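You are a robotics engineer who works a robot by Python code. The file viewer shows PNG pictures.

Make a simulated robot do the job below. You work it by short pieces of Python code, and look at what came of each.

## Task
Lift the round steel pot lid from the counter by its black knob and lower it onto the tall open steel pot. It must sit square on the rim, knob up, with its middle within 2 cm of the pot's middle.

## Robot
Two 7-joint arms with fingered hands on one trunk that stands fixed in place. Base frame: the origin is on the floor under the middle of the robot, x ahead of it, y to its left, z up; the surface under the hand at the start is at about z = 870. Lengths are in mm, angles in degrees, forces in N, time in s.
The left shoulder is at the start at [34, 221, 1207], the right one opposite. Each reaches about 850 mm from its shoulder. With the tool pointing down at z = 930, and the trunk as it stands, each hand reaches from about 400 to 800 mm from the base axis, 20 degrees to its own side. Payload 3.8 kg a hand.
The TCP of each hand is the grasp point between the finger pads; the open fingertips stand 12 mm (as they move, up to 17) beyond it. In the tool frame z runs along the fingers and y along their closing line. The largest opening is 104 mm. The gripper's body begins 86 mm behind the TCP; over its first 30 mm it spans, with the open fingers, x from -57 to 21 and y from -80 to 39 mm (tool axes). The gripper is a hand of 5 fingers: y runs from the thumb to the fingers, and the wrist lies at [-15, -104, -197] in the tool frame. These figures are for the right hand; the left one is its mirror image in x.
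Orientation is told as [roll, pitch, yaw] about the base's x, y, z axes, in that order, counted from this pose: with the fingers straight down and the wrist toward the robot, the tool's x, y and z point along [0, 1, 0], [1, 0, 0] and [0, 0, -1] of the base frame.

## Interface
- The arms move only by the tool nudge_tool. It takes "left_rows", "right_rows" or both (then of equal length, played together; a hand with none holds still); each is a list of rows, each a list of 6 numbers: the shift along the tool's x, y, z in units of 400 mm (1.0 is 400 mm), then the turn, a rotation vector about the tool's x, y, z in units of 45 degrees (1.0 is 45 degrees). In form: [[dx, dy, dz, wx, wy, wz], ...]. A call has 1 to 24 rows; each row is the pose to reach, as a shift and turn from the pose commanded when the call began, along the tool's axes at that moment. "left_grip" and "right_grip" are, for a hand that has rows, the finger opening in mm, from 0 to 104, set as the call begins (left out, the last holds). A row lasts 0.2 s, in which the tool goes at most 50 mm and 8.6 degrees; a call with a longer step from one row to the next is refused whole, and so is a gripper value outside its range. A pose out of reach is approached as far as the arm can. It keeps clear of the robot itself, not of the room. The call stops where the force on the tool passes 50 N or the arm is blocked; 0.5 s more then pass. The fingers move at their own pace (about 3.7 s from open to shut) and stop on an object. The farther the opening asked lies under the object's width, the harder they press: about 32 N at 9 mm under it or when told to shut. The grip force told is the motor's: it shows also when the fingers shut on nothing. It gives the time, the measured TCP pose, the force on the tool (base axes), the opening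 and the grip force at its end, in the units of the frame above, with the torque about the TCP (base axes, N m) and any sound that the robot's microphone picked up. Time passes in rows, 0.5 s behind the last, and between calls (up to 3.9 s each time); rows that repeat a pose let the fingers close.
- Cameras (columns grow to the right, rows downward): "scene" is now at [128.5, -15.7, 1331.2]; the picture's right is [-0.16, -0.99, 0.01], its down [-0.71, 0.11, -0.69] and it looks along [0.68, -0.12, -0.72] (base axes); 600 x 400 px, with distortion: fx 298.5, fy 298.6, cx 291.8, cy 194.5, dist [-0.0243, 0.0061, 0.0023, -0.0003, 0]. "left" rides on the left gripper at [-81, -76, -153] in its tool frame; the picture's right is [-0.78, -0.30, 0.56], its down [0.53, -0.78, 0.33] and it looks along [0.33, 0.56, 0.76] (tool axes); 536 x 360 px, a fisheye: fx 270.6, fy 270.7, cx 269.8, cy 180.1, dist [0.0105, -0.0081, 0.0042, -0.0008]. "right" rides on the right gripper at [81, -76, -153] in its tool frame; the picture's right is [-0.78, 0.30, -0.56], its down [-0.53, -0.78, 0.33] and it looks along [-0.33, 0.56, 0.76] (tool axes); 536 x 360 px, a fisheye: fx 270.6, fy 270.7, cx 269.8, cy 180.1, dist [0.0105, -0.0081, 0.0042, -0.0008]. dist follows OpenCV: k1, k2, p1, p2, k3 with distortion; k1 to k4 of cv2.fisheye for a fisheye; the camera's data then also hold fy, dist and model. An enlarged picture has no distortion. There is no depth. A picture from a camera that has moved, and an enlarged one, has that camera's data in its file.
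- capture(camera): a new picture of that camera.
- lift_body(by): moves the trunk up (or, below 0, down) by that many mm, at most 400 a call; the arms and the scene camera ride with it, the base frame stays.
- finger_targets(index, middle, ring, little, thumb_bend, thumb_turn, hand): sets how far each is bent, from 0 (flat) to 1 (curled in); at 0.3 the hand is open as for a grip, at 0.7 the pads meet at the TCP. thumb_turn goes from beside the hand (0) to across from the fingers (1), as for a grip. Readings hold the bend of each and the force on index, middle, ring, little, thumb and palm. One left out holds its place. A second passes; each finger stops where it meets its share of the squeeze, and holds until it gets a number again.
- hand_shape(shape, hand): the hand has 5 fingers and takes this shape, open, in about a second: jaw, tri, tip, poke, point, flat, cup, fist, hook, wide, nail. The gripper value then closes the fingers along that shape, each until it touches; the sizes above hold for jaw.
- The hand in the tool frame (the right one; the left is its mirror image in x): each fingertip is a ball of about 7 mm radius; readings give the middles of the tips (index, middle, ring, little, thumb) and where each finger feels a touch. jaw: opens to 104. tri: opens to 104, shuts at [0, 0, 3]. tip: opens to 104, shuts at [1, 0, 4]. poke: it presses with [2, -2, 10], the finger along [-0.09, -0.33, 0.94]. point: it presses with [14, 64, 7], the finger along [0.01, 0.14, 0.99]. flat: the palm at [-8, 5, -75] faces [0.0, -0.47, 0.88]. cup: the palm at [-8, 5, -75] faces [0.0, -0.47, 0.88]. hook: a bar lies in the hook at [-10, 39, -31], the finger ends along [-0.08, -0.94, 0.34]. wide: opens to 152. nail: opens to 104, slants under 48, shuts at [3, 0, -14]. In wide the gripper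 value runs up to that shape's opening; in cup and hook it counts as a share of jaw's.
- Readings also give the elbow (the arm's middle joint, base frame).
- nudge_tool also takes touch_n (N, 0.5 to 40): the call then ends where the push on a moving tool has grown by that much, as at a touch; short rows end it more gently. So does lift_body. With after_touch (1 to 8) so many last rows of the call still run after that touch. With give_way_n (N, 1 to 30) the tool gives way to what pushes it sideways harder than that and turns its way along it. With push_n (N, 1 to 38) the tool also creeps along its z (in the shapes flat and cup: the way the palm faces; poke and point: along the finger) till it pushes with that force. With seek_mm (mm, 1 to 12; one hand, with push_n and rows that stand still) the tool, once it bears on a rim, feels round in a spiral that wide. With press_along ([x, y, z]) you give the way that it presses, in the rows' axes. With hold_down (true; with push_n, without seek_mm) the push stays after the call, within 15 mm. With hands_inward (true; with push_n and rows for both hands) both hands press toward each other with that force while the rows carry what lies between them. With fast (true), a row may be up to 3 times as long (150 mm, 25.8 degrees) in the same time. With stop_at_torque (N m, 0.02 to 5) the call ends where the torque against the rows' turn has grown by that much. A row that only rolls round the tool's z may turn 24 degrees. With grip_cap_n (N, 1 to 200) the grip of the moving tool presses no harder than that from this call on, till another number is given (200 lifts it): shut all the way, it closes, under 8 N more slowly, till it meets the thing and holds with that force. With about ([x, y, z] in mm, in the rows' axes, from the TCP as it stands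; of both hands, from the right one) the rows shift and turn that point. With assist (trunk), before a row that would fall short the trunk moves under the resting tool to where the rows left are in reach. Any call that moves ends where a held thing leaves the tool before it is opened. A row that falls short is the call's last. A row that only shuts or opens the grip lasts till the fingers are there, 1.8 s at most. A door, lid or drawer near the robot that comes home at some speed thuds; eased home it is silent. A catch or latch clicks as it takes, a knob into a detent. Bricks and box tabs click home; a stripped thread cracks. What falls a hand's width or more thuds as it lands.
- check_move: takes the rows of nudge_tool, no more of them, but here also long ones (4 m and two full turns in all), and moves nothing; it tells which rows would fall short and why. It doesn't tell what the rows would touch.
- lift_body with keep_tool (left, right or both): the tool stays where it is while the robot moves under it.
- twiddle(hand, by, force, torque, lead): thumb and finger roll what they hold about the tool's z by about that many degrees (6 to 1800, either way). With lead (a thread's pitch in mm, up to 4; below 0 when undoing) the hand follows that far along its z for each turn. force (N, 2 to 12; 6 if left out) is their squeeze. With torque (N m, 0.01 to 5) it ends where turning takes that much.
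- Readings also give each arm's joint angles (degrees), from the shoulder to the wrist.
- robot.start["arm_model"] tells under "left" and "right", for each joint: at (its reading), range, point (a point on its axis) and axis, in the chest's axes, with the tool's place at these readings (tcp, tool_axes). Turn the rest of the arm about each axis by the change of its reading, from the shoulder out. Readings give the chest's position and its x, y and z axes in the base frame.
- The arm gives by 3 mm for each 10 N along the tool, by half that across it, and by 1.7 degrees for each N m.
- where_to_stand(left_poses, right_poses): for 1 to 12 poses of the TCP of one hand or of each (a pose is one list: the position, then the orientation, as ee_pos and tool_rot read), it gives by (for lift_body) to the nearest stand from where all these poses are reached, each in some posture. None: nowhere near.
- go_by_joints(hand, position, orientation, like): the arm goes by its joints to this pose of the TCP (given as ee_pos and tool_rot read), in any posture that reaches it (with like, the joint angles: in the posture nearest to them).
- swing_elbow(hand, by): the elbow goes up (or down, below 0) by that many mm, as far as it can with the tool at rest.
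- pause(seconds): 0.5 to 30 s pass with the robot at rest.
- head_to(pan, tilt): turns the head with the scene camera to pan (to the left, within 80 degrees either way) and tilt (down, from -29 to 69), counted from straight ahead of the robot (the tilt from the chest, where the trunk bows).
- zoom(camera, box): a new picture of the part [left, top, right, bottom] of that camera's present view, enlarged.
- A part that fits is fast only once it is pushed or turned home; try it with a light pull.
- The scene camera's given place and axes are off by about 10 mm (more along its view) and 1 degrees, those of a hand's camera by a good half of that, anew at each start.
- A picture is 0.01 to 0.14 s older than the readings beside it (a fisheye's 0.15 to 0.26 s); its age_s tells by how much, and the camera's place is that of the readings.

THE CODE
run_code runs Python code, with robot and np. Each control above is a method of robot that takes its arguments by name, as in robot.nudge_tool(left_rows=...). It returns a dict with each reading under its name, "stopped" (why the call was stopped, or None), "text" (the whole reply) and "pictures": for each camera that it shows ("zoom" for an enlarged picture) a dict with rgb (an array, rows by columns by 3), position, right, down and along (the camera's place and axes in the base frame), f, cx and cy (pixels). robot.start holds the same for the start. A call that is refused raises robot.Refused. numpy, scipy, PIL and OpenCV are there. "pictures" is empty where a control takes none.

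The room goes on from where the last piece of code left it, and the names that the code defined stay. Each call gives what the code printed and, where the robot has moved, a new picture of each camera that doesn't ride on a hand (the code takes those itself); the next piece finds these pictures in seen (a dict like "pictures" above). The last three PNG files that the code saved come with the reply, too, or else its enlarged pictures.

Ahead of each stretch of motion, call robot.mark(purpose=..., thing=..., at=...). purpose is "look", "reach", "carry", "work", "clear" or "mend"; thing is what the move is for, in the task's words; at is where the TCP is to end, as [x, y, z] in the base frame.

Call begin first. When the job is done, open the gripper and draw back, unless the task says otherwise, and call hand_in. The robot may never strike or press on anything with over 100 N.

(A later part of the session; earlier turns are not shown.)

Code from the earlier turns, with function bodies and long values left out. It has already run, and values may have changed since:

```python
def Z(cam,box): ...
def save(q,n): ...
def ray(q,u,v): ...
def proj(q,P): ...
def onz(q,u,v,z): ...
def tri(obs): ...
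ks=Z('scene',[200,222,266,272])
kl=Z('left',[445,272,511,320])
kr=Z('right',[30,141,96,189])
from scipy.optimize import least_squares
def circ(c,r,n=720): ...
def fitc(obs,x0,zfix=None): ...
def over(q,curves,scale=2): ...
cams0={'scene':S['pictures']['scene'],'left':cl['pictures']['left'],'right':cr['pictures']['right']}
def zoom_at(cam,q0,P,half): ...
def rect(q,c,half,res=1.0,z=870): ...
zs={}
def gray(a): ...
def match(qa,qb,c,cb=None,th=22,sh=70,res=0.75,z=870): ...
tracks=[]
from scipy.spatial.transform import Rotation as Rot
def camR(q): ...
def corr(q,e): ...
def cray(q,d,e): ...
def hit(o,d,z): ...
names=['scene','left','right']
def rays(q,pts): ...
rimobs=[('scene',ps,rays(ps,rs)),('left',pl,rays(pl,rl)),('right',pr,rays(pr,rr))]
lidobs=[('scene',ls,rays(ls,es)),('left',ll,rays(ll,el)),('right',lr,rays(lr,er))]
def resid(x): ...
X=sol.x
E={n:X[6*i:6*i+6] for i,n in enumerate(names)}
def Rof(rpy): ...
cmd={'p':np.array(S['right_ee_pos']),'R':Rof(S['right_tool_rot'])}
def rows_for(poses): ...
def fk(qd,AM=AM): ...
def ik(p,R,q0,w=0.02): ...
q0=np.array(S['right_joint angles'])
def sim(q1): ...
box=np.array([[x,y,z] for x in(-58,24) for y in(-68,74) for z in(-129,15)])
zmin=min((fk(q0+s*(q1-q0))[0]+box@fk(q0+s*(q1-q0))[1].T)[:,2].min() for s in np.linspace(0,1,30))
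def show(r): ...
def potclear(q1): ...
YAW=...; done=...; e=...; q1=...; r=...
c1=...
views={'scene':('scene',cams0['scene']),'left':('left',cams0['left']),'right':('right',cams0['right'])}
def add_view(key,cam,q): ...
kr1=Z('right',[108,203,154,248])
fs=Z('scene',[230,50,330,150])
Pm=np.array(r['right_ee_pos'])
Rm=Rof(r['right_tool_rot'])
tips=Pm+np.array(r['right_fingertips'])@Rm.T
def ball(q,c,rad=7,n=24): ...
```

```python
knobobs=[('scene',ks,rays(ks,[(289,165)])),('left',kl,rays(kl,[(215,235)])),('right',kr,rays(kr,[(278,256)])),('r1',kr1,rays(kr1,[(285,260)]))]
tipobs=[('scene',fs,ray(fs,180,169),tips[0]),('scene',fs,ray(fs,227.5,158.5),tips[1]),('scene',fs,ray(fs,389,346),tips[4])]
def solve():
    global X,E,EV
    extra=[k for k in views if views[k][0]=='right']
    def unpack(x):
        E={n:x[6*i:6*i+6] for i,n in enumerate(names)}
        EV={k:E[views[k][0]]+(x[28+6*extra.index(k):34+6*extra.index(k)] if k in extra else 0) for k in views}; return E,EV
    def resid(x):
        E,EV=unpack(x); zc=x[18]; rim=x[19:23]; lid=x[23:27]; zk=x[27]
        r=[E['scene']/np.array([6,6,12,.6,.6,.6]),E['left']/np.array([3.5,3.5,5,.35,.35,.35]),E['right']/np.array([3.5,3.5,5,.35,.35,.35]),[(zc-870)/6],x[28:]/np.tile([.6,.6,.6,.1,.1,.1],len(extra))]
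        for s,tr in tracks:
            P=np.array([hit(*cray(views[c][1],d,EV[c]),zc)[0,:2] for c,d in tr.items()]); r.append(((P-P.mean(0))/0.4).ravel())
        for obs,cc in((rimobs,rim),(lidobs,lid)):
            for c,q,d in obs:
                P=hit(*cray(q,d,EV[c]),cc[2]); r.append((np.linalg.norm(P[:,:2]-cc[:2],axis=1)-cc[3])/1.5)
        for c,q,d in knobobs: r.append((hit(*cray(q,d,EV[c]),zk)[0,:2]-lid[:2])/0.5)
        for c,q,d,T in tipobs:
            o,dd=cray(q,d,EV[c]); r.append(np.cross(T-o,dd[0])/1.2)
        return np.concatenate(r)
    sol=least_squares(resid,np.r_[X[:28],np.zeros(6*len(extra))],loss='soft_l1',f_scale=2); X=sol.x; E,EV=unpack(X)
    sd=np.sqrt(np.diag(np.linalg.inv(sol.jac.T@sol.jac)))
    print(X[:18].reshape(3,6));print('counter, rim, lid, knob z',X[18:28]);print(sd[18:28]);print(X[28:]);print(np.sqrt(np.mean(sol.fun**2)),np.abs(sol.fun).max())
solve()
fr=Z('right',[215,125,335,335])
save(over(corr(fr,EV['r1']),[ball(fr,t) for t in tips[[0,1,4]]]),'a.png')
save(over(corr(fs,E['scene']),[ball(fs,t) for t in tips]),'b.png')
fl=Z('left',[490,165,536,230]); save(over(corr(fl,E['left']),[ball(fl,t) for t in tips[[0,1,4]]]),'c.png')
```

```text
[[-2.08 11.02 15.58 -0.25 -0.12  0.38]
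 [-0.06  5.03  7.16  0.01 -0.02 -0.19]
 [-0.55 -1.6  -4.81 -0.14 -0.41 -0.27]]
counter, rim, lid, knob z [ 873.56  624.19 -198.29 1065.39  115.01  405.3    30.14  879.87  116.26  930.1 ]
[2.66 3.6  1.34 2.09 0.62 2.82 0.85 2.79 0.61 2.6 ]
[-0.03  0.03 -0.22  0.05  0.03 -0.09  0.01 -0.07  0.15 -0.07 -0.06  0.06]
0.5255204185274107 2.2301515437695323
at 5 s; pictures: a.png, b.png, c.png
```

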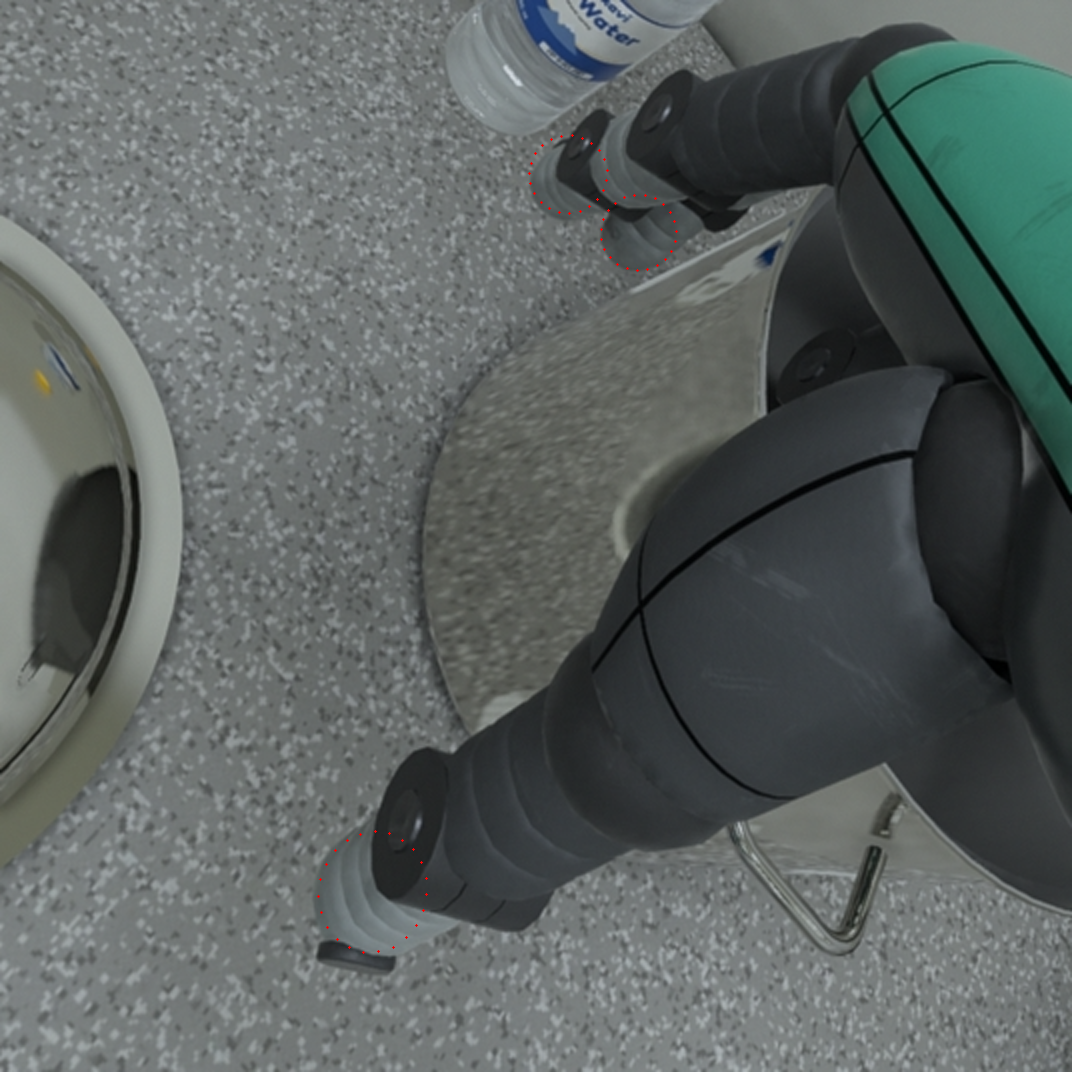

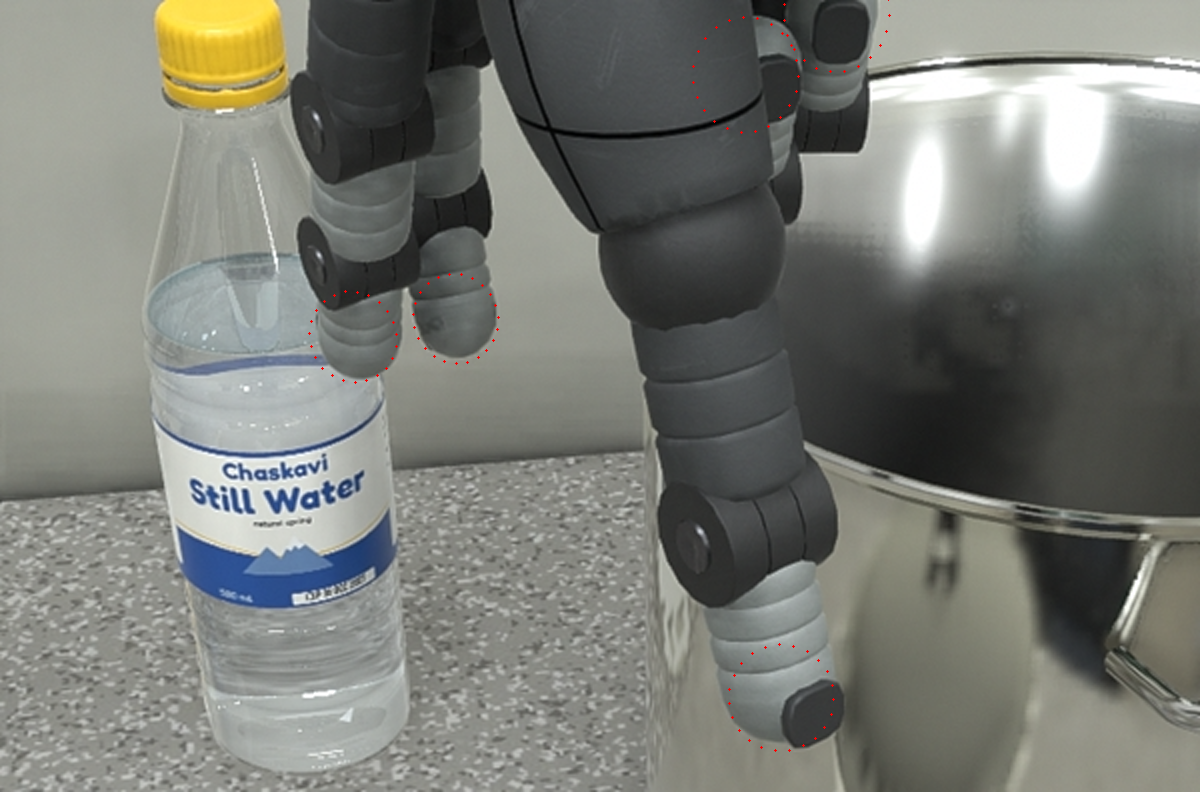

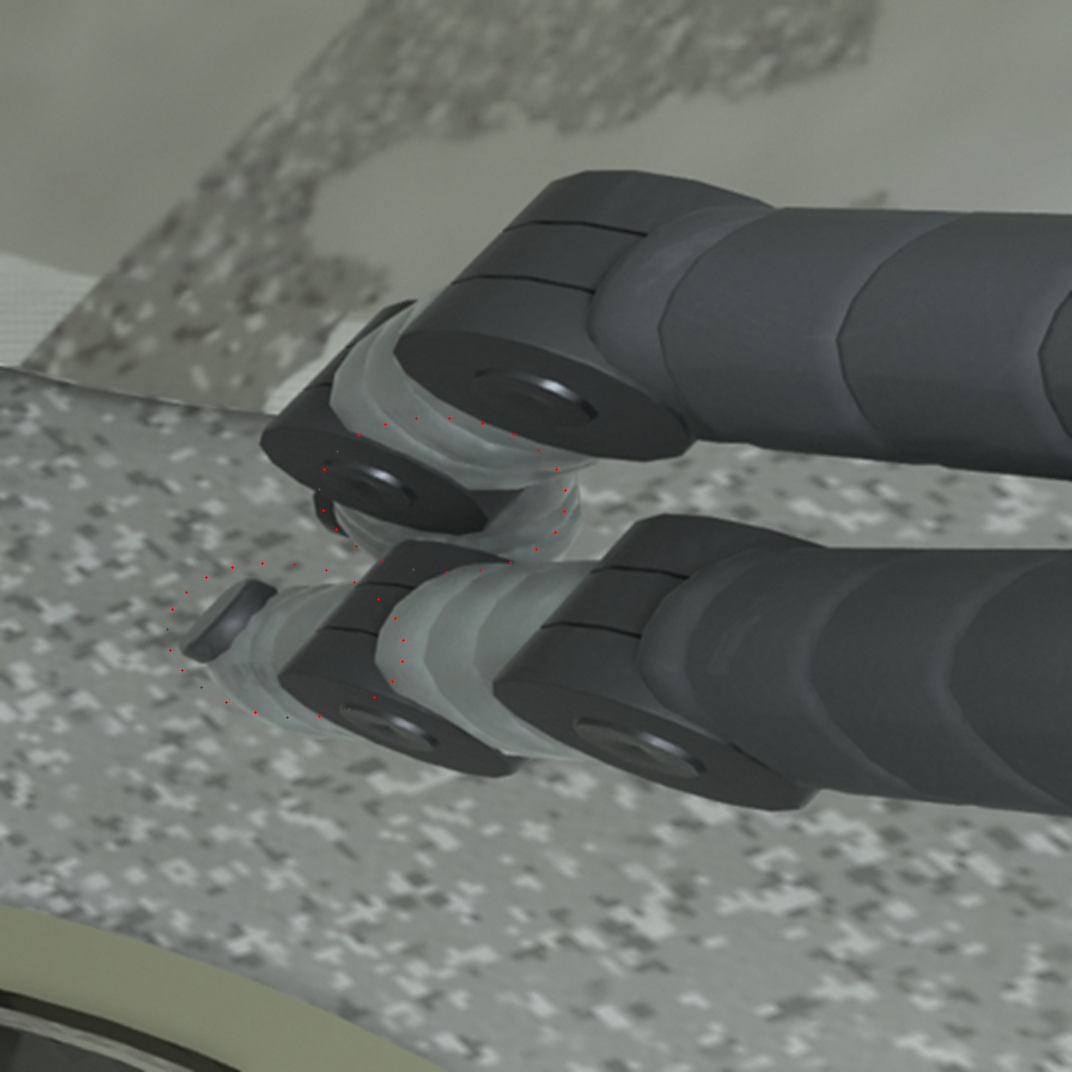

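```python
from scipy.spatial.transform import Slerp
from math import comb
def bez(ctrl,n,R1=None,ease=True):
    C=np.array([cmd['p']]+list(ctrl),float);k=len(C)-1;t=np.linspace(0,1,600)[:,None]
    B=sum(comb(k,i)*t**i*(1-t)**(k-i)*C[i] for i in range(k+1)); L=np.r_[0,np.cumsum(np.linalg.norm(np.diff(B,axis=0),axis=1))]
    u=np.arange(1,n+1)/n; s=(1-np.cos(np.pi*u))/2 if ease else u
    R1=cmd['R'] if R1 is None else R1; sl=Slerp([0,1],Rot.from_matrix([cmd['R'],R1]))
    return [(np.array([np.interp(x*L[-1],L,B[:,j]) for j in range(3)]),sl(min(x,1)).as_matrix()) for x in s]
def go(poses,**kw):
    r=robot.nudge_tool(right_rows=rows_for(poses),**kw)
    if r['stopped']: cmd.update(p=np.array(r['right_ee_pos']),R=Rof(r['right_tool_rot']))
    else: cmd.update(p=np.array(poses[-1][0],float),R=poses[-1][1])
    print('\n'.join(l for l in r['text'].split('\n') if not l.startswith(('left','head','trunk','chest axes')))); print('stopped',r['stopped']); return r
G=np.array([405.3,30.1,932])
path=bez([[412,15,1090],[G[0],G[1],1040],G],12)
ck=robot.check_move(right_rows=rows_for(path)); print(ck['text']); assert ck['text'].startswith('every row')
robot.mark(purpose='reach',thing='black knob of the pot lid',at=G.tolist())
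r=go(path,right_grip=58)
c2={n:robot.capture(camera=n)['pictures'][n] for n in names}
K=np.array([X[23],X[24],X[27]])
tips=np.array(r['right_ee_pos'])+np.array(r['right_fingertips'])@Rof(r['right_tool_rot']).T; print(tips)
kr2=zoom_at('right',c2['right'],K,65); save(over(corr(kr2,E['right']),[circ(K,16.3,40)]+[ball(kr2,t) for t in tips[[0,1,4]]]),'a.png')
ks2=zoom_at('scene',c2['scene'],K,40); save(ks2,'b.png')
kl2=zoom_at('left',c2['left'],K,30); save(kl2,'c.png')
```

```text
every row is in reach
right fingertips at the last pose, as now bent (base frame): [[457.0, 58.0, 929.0], [464.0, 42.0, 928.0], [407.0, 4.0, 987.0], [410.0, -7.0, 994.0], [349.0, 10.0, 930.0]]
t: 7.5
right_ee_pos: [407.8, 31.5, 939.5]
right_tool_rot: [-0.1, -1.3, 19.9]
right_wrist_force: [0.2, 0.3, 13.1]
right_ft_torque: [0.06, -0.48, -0.03]
right_gripper_width: 57.2
right_finger_force: 0.1
right_shape: tri
right_bend: [0.48, 0.49, 0.95, 0.96, 0.48, 1.0]
right_finger forces: [0.0, 13.0, 0.0, 0.0, 0.0, 0.1]
right_fingertips: [[9.5, 36.0, 3.7], [-8.3, 34.4, 1.9], [-24.6, -6.4, -55.5], [-36.0, -7.8, -61.9], [0.6, -36.6, 3.4]]
right_touch: [-, [-9.8, 32.4, 9.2], -, -, -]
right_joint angles: [106.4, 26.5, -113.6, 122.7, -132.3, 64.0, -88.7]
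right_elbow: [300.8, -327.7, 1251.3]
right joints allow a turn about the tool's z of: [300.0, -40.0]
chest position: [-7.7, -0.3, 1211.2]
stopped None
[[ 438.49   52.71  936.6 ]
 [ 443.     35.41  938.4 ]
 [ 408.94    5.85  994.88]
 [ 411.36   -5.38 1001.27]
 [ 373.26   19.63  935.27]]
at 7 s; pictures: scene, a.png, b.png, c.png
```

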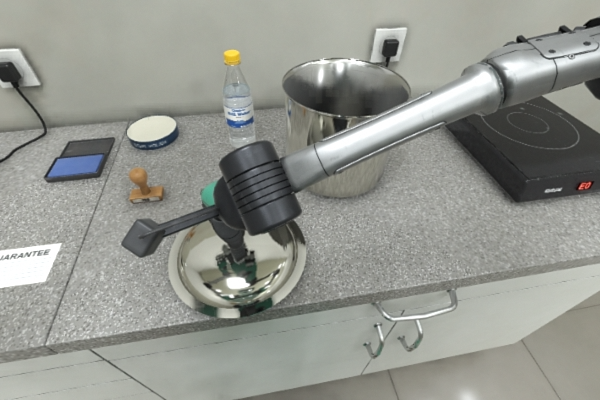

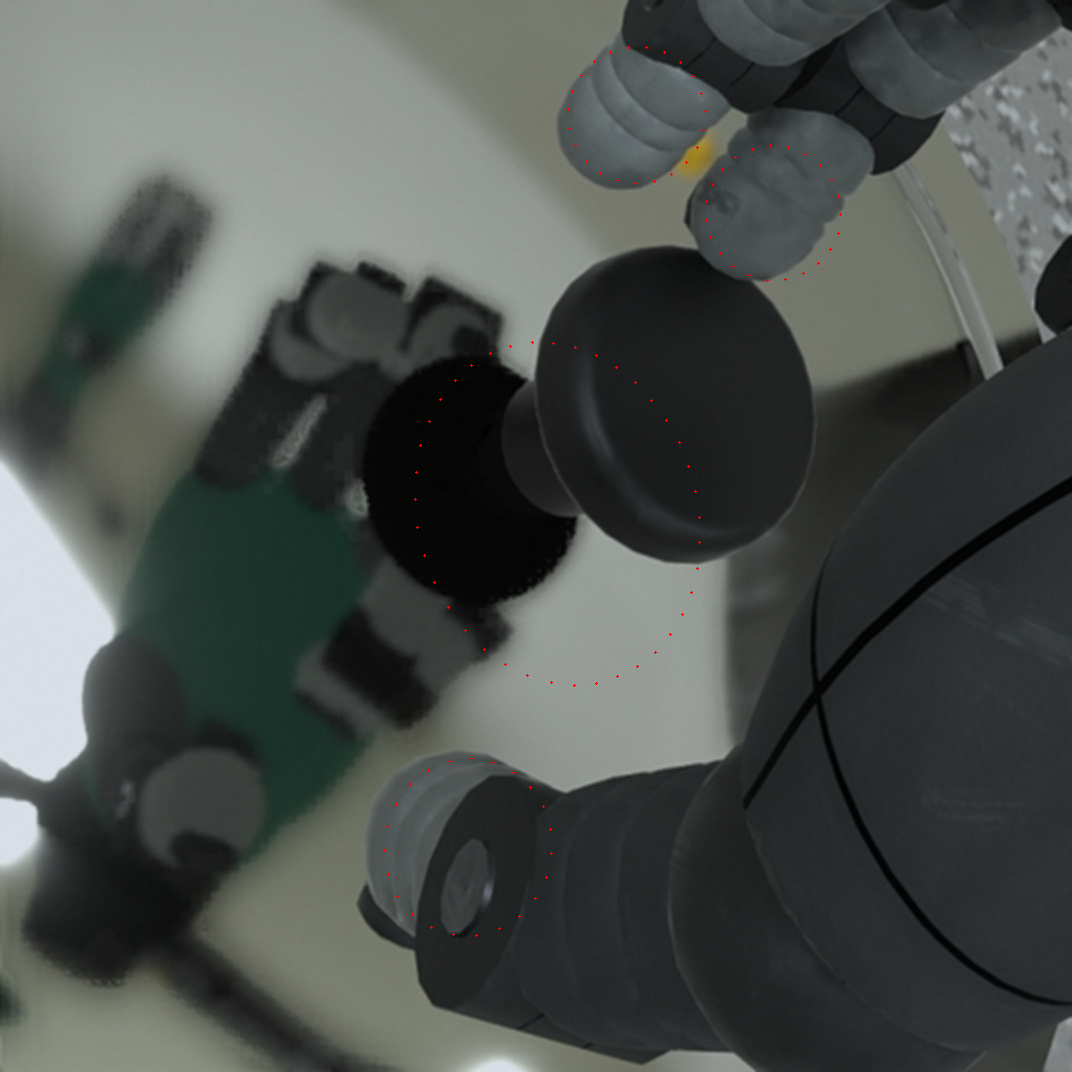

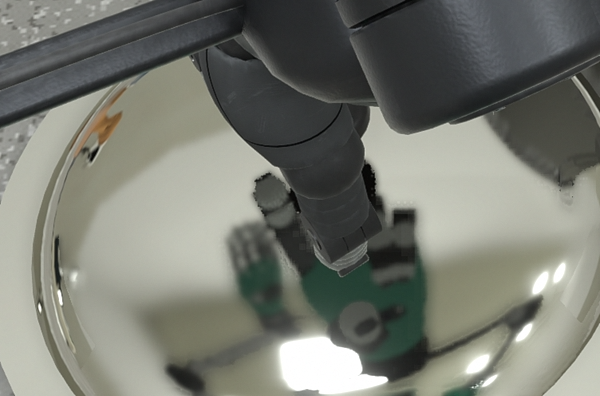

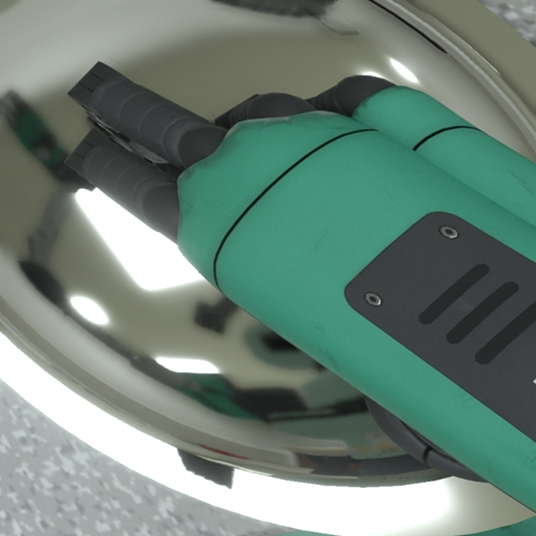

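```python
L0=X[23:27].copy()
ls2=Z('scene',[150,195,320,345]); ll2=Z('left',[410,228,536,360])
cv=[circ(L0[:3],L0[3],120),circ(K,16.3,40)]
save(over(corr(ls2,E['scene']),cv),'a.png');save(over(corr(ll2,E['left']),cv),'b.png');save(over(corr(c2['right'],E['right']),cv),'c.png')
```

```text
at 7 s; pictures: a.png, b.png, c.png
```

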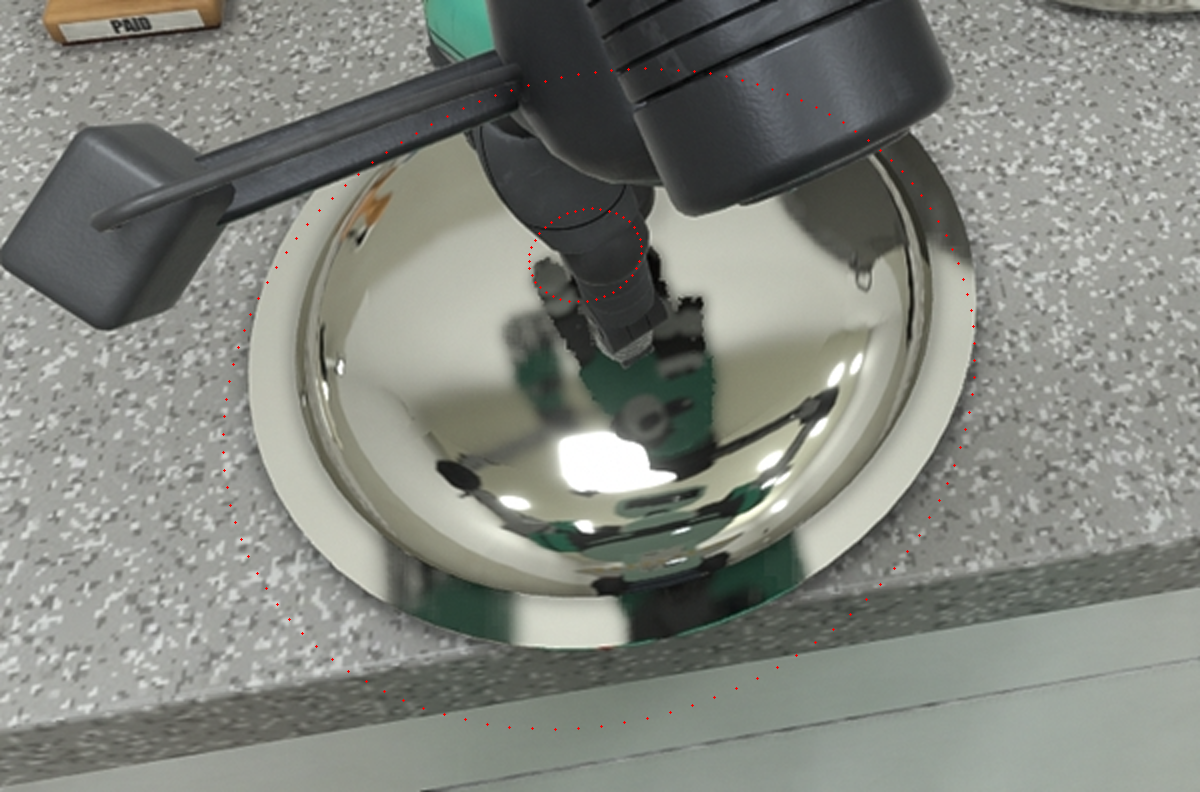

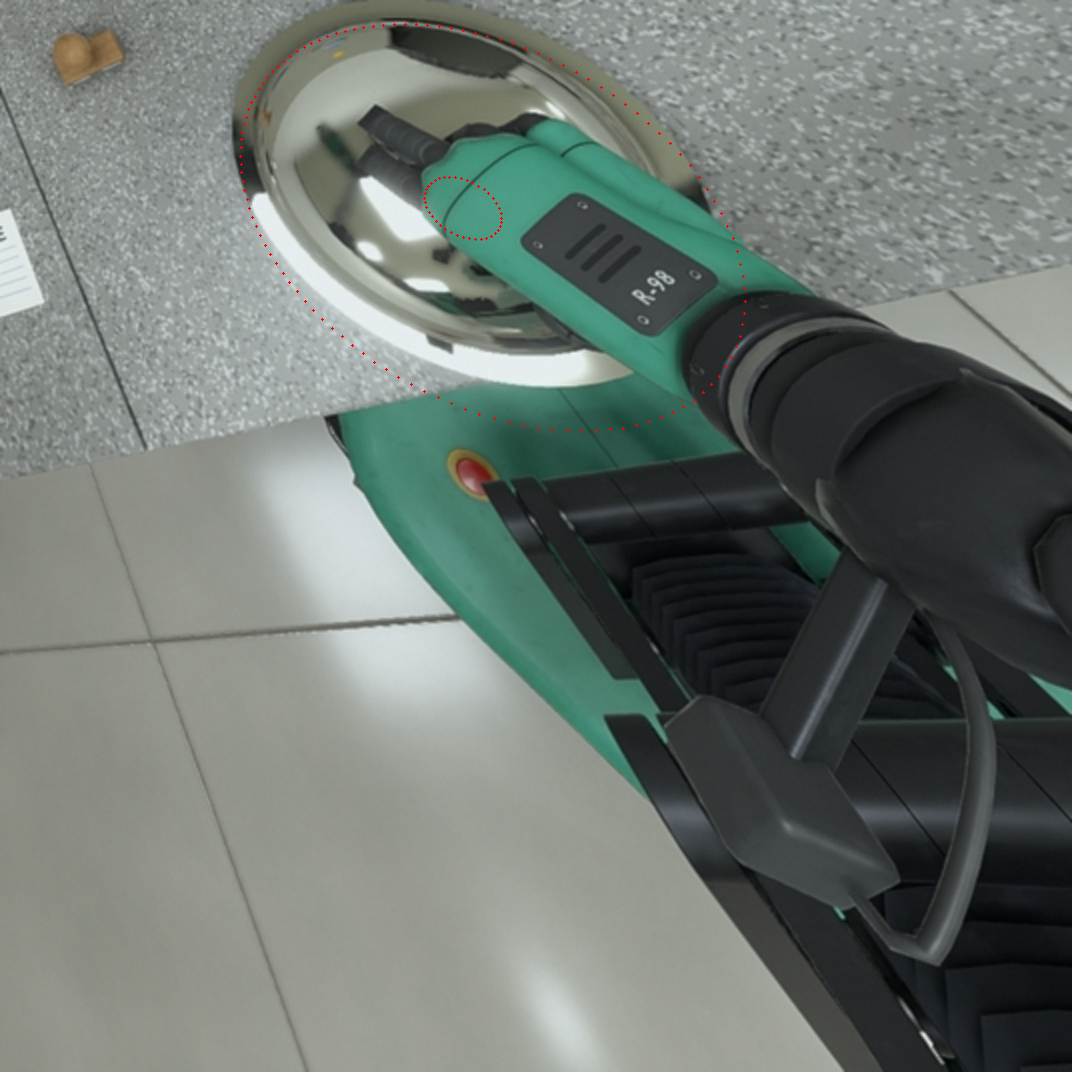

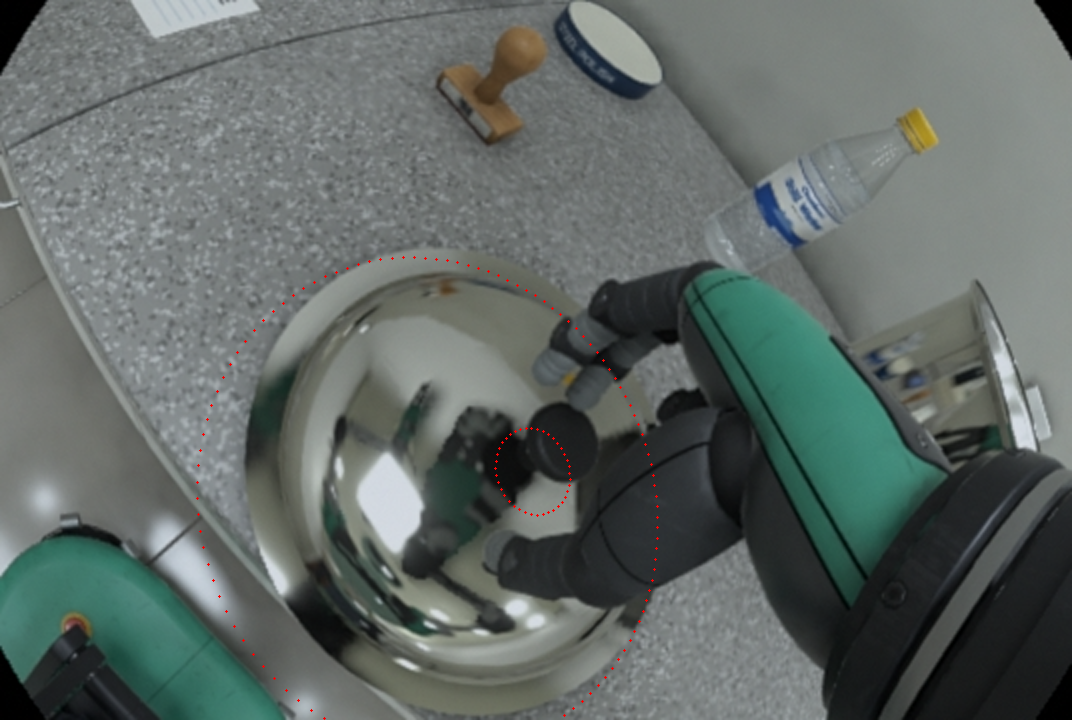

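```python
def lidfit(obs,x0,rad=None):
    rad=L0[3] if rad is None else rad
    def f(x):
        n=np.array([x[3],x[4],1.]);n/=np.linalg.norm(n);out=[]
        for q,pts in obs:
            d=rays(q,pts);o=q['position'];P=o+d*(((x[:3]-o)@n)/(d@n))[:,None]; out.append(np.linalg.norm(P-x[:3],axis=1)-rad)
        return np.concatenate(out)
    s=least_squares(f,np.r_[x0,0,0],loss='soft_l1'); print('centre',s.x[:3],'lean deg',np.degrees(s.x[3:]),'rms',np.sqrt(np.mean(s.fun**2))); return s.x
h=lambda pts:[((u+.5)/2-.5,(v+.5)/2-.5) for u,v in pts]
xl=lidfit([(corr(ls2,E['scene']),h([(310,197),(265,280),(249,370),(270,475),(330,560),(450,628),(580,649),(720,625),(850,550),(940,440),(976,310),(955,195)])),
 (corr(ll2,E['left']),h([(232,120),(255,55),(320,8),(500,18),(600,74),(690,165),(255,215),(330,300),(450,367),(560,387)])),
 (corr(c2['right'],E['right']),h([(430,248),(330,284),(270,355),(246,460),(275,580),(380,690),(480,714),(580,690),(520,265)]))],[425,30,880])
q=corr(kr2,E['right'])
for z in(926,928,930,932): print(onz(q,*h([(676,404)])[0],z))
kp=h([(535,390),(560,295),(620,253),(670,246),(780,308),(816,420),(790,515),(700,563),(620,545),(560,480)])
for z in(926,930): print(fitc([(q,kp)],[427,30,930,16],zfix=z))
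print('touch',np.array(r['right_ee_pos'])+Rof(r['right_tool_rot'])@np.array([-9.8,32.4,9.2]))
```

```text
centre [426.03  25.07 877.93] lean deg [ 0.6  -1.37] rms 1.0967245428093837
[426.71  26.47 926.  ]
[425.21  27.14 928.  ]
[423.71  27.81 930.  ]
[422.2   28.48 932.  ]
(array([427.1,  26.2, 930.3,  17.5]), np.float64(3.09))
(array([424.1,  27.6, 930.1,  17. ]), np.float64(3.09))
touch [441.79  33.37 931.05]
at 7 s; pictures: none, as the robot has not moved
```

```python
robot.mark(purpose='mend',thing='black knob of the pot lid',at=[426,26.5,947])
Rg=cmd['R']
r=go([([405.5,30.1,941],Rg),([407,29.8,949],Rg),([414,28.6,951],Rg),([423,27,950],Rg),([426,26.5,947],Rg)])
c3={n:robot.capture(camera=n)['pictures'][n] for n in names}
add_view('r3','right',c3['right']); solve()
K=np.array([426,26.5,X[27]])
tips=np.array(r['right_ee_pos'])+np.array(r['right_fingertips'])@Rof(r['right_tool_rot']).T
kr3=zoom_at('right',c3['right'],K,65); save(over(corr(kr3,EV['r3']),[circ(K,16.3,40)]+[ball(kr3,t) for t in tips[[0,1,4]]]),'a.png')
ls3=Z('scene',[150,195,320,345]); save(over(corr(ls3,E['scene']),[circ([426,26.5,X[25]],X[26],120)]),'b.png')
```

```text
t: 9.0
right_ee_pos: [425.2, 27.1, 948.0]
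right_tool_rot: [0.0, 0.0, 20.0]
right_wrist_force: [0.2, -0.3, -0.2]
right_ft_torque: [-0.02, 0.01, 0.03]
right_gripper_width: 57.8
right_finger_force: 0.1
right_shape: tri
right_bend: [0.48, 0.48, 0.95, 0.96, 0.48, 1.0]
right_finger forces: [0.0, 0.0, 0.0, 0.0, 0.0, 0.0]
right_fingertips: [[9.5, 36.0, 3.7], [-7.5, 35.8, 4.4], [-24.6, -6.4, -55.5], [-36.0, -7.8, -61.9], [0.6, -36.6, 3.4]]
right_joint angles: [108.7, 27.1, -113.4, 119.8, -127.3, 61.3, -93.1]
right_elbow: [300.2, -327.9, 1261.3]
right joints allow a turn about the tool's z of: [300.0, -40.0]
chest position: [-5.6, -1.1, 1209.1]
stopped None
(450, -150) 0.92 [-0.4  3.1  0. ]
(570, 120) 0.95 [-1.3 -0.1  0. ]
(440, 200) 0.97 [-0.2 -0.9  0. ]
(660, 100) 0.92 [-2.   0.3  0. ]
(560, 260) 0.97 [-0.9 -0.9  0. ]
(770, 80) 0.96 [-3.   0.9  0. ]
(500, 170) 0.97 [-0.6 -0.7  0. ]
(680, 190) 0.87 [-1.7 -0.3  0. ]
(420, 260) 0.97 [ 0.5 -0.7  0. ]
[[-2.49 11.1  16.01 -0.22 -0.06  0.4 ]
 [-0.87  4.03  7.94  0.08 -0.02 -0.2 ]
 [-0.18 -2.3  -4.71 -0.2  -0.32 -0.3 ]]
counter, rim, lid, knob z [ 871.48  626.55 -199.33 1064.32  115.55  406.95   30.15  877.81  116.73  928.27]
[2.07 3.03 1.18 1.84 0.48 2.53 0.82 2.26 0.45 2.13]
[ 0.14  0.06 -0.34  0.08  0.02 -0.05 -0.16 -0.07  0.99 -0.04 -0.07  0.1   0.02 -0.05 -0.55 -0.04  0.02 -0.07]
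0.5265955903905928 2.339351879565337
at 9 s; pictures: scene, a.png, b.png
```

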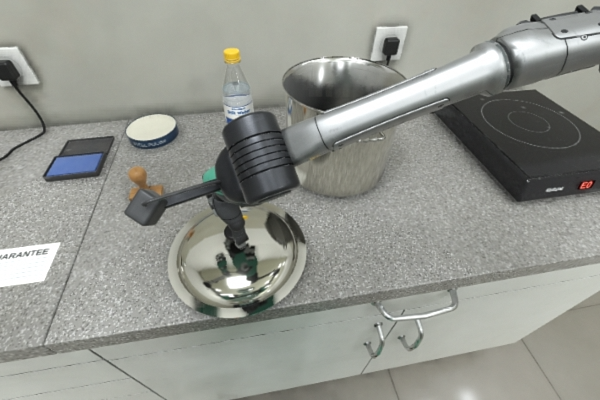

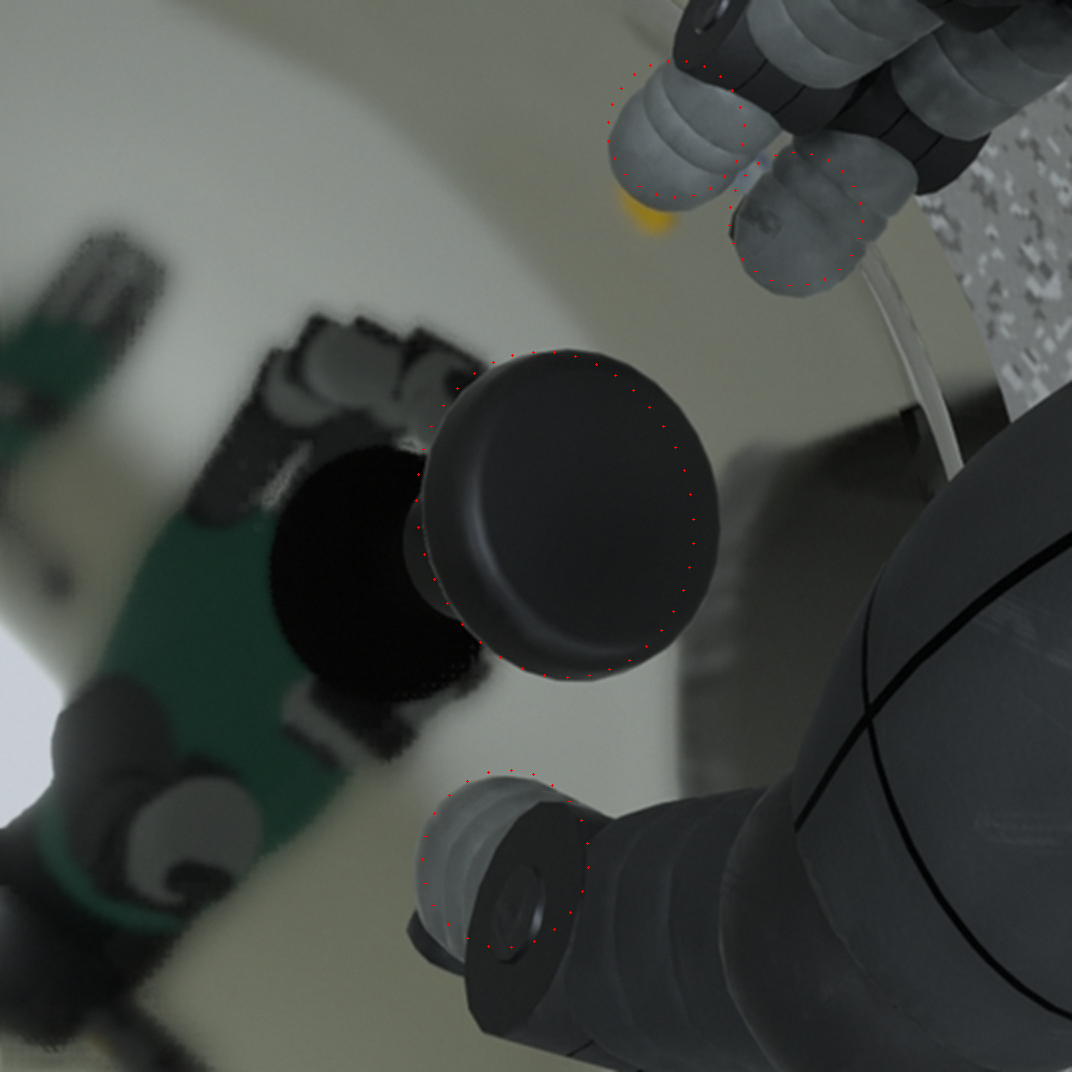

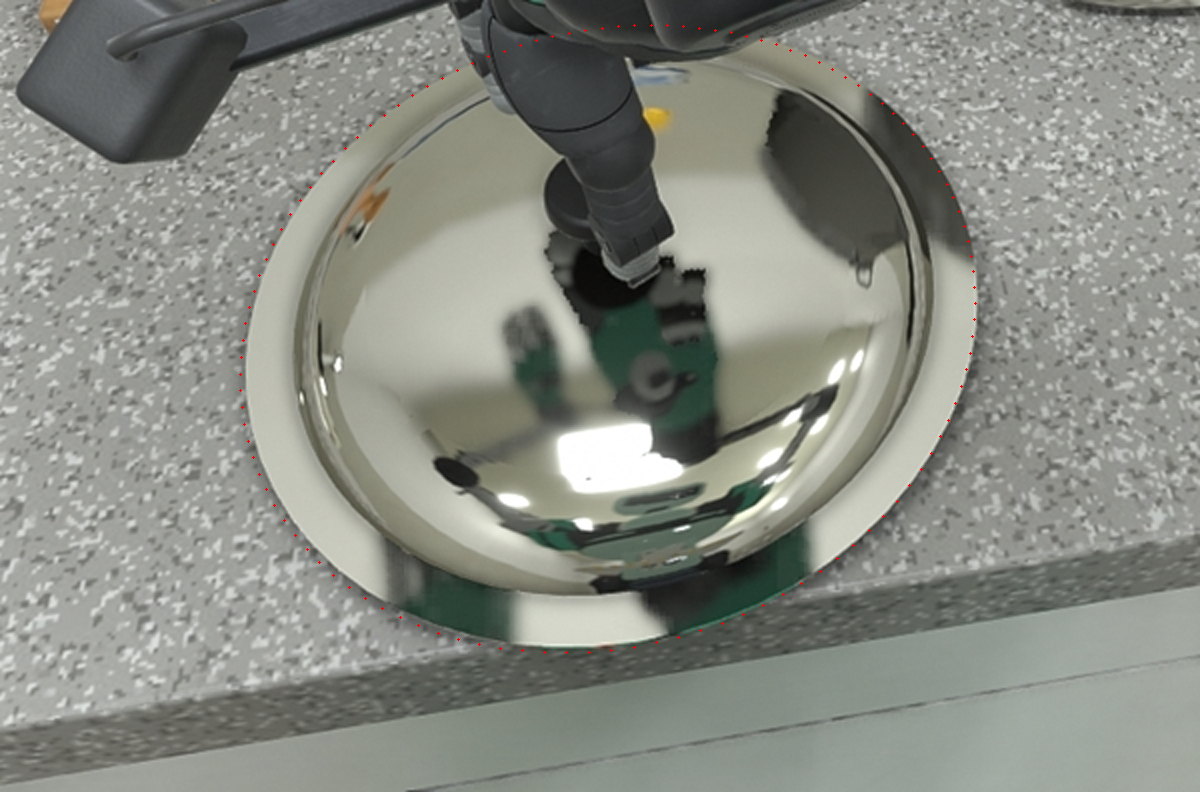

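```python
G=np.array([427,25.4,927.5])
robot.mark(purpose='reach',thing='black knob of the pot lid',at=G.tolist())
r=go(bez([G],4,ease=False),right_grip=48,touch_n=5)
if not r['stopped'] and max(r['right_finger forces'])<2:
    r=go([(G,Rg)]*5,right_grip=20)
c4={n:robot.capture(camera=n)['pictures'][n] for n in names}
K=np.array([426.8,25.8,X[27]])
kr4=zoom_at('right',c4['right'],K,65); save(over(corr(kr4,E['right']),[circ(K,16.5,40)]),'a.png')
ls4=Z('scene',[150,195,320,345]); save(over(corr(ls4,E['scene']),[circ([K[0],K[1],X[25]],X[26],120)]),'b.png')
```

```text
t: 10.2
right_ee_pos: [426.7, 25.2, 928.3]
right_tool_rot: [-0.1, 0.0, 20.0]
right_wrist_force: [-0.7, 0.3, -0.5]
right_ft_torque: [-0.01, 0.04, 0.01]
right_gripper_width: 47.4
right_finger_force: 0.0
right_shape: tri
right_bend: [0.52, 0.52, 0.95, 0.96, 0.52, 1.0]
right_finger forces: [0.1, 0.1, 0.0, 0.0, 0.1, 0.0]
right_fingertips: [[9.5, 31.1, 4.0], [-8.3, 30.8, 4.7], [-24.6, -6.4, -55.5], [-36.0, -7.8, -61.9], [0.0, -32.1, 1.9]]
right_joint angles: [106.4, 26.6, -115.0, 118.9, -130.7, 60.5, -91.6]
right_elbow: [306.1, -326.7, 1248.2]
right joints allow a turn about the tool's z of: [300.0, -40.0]
chest position: [-5.4, -1.1, 1209.0]
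stopped None
t: 12.3
right_ee_pos: [426.9, 25.2, 928.4]
right_tool_rot: [-0.1, -0.1, 20.0]
right_wrist_force: [0.7, 0.0, 0.4]
right_mean force: [0.2, 0.06, -0.17]
right_ft_torque: [-0.01, 0.01, -0.04]
right_gripper_width: 25.7
right_finger_force: 18.2
right_shape: tri
right_bend: [0.61, 0.6, 1.0, 1.0, 0.6, 1.0]
right_finger forces: [5.5, 8.4, 0.0, 0.0, 13.5, 0.1]
right_fingertips: [[8.3, 18.7, 4.0], [-9.1, 20.8, 4.3], [-24.7, -4.9, -65.2], [-37.4, -6.6, -70.3], [-0.6, -20.0, 3.5]]
right_touch: [[7.6, 13.5, 4.4], [-7.9, 15.7, 3.6], -, -, [0.7, -14.5, 3.2]]
right_joint angles: [106.4, 26.6, -114.9, 118.9, -130.7, 60.6, -91.6]
right_elbow: [306.1, -326.7, 1248.2]
right joints allow a turn about the tool's z of: [300.0, -40.0]
chest position: [-5.3, -1.1, 1209.0]
stopped None
at 12 s; pictures: scene, a.png, b.png
```

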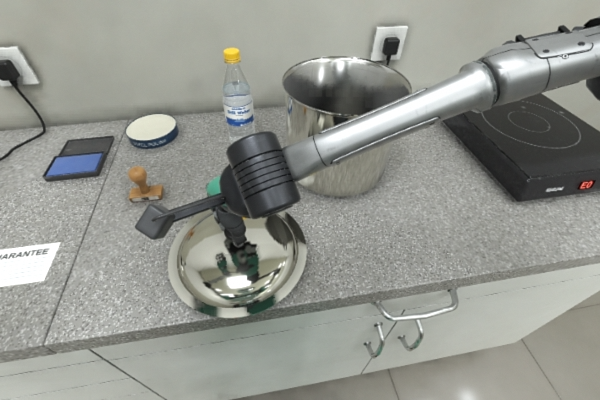

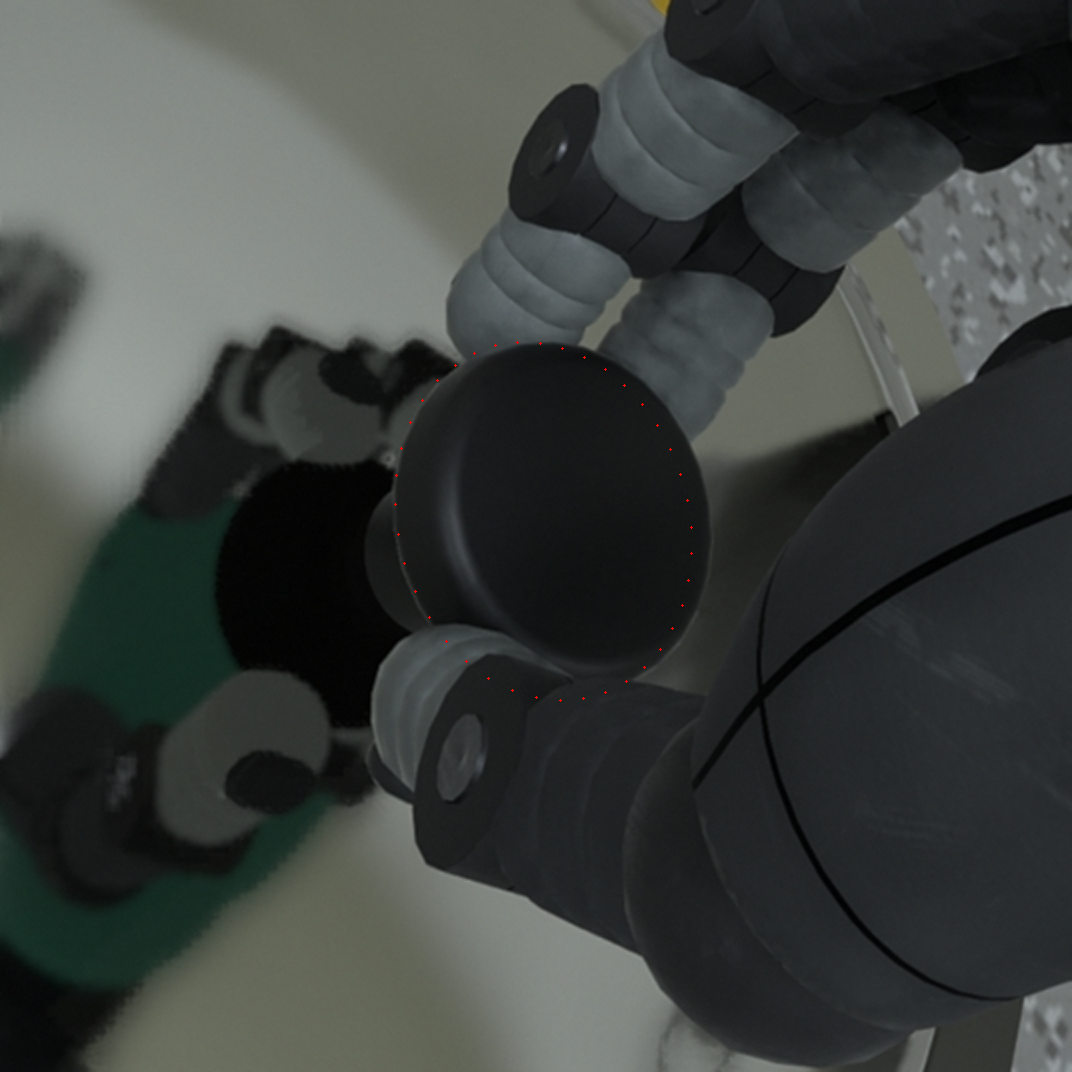

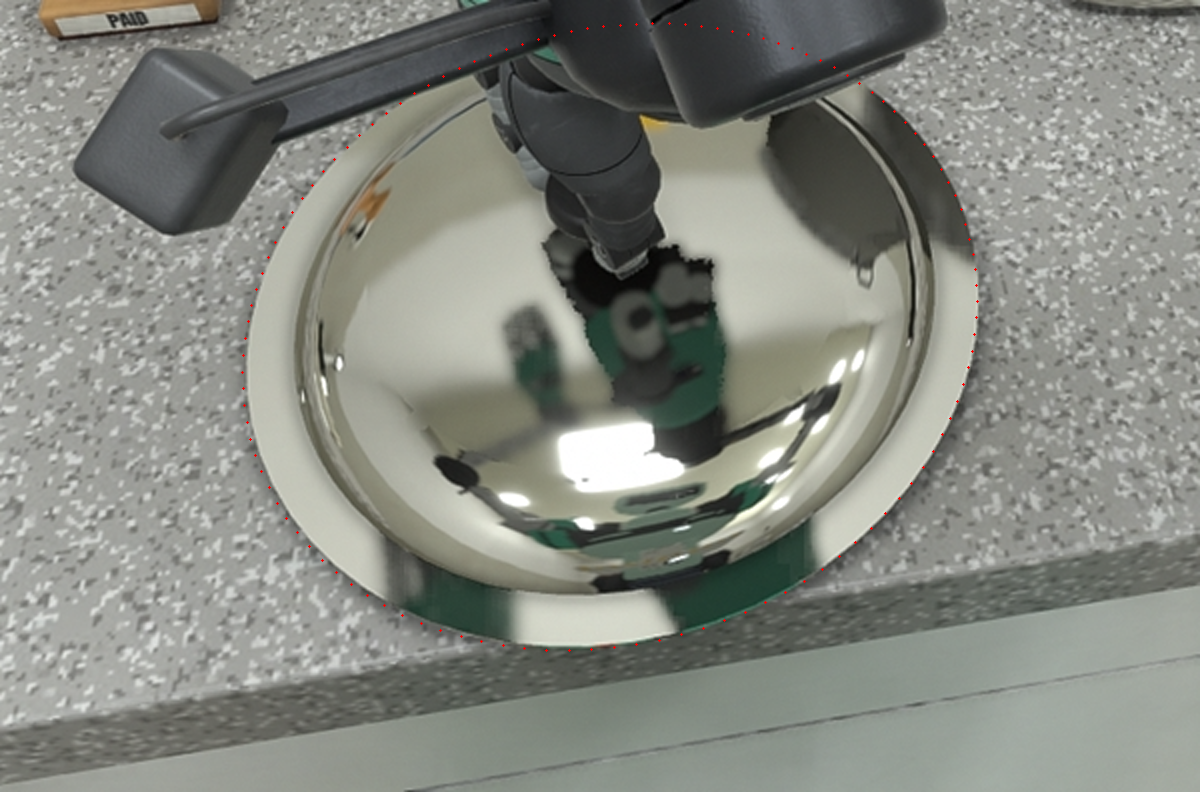

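```python
POT=X[19:23].copy()
robot.mark(purpose='carry',thing='round steel pot lid',at=[float(POT[0]),float(POT[1]),1116])
path=bez([[427,25,1090],[427,20,1160],[470,-30,1168]],14,R1=Rof([0,0,18]))
ck=robot.check_move(right_rows=rows_for(path)); print(ck['text'].split('\n')[0]); assert ck['text'].startswith('every row')
r=go(path,right_grip=16)
c5={n:robot.capture(camera=n)['pictures'][n] for n in names}
P=np.array(r['right_ee_pos']); cv=[circ(P+[0,0,-50.5],X[26],120),circ(POT[:3],POT[3],120)]
s5=Z('scene',[170,30,430,205]); save(over(corr(s5,E['scene']),cv),'a.png')
save(over(corr(c5['right'],E['right']),cv),'b.png'); save(over(corr(c5['left'],E['left']),cv),'c.png')
```

```text
every row is in reach
t: 16.1
right_ee_pos: [469.8, -30.2, 1168.7]
right_tool_rot: [0.0, -0.3, 18.1]
right_wrist_force: [0.2, 0.4, -1.8]
right_ft_torque: [-0.02, -0.02, -0.04]
right_gripper_width: 22.2
right_finger_force: 21.4
right_shape: tri
right_bend: [0.62, 0.6, 1.0, 1.0, 0.62, 1.0]
right_finger forces: [11.6, 11.7, 0.1, 0.1, 20.6, 0.0]
right_fingertips: [[8.8, 18.1, 4.2], [-10.0, 19.7, 3.6], [-25.2, -4.0, -64.9], [-36.6, -5.1, -71.0], [-0.2, -20.3, 2.5]]
right_touch: [[7.5, 14.3, 3.7], [-6.7, 16.8, 3.8], -, -, [-0.7, -15.1, 3.5]]
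right_joint angles: [125.4, 38.3, -96.0, 110.6, -93.7, 72.4, -122.2]
right_elbow: [249.9, -377.8, 1328.4]
right joints allow a turn about the tool's z of: [140.0, -30.0]
chest position: [-5.2, -1.2, 1209.2]
stopped None
at 16 s; pictures: scene, a.png, b.png, c.png
```

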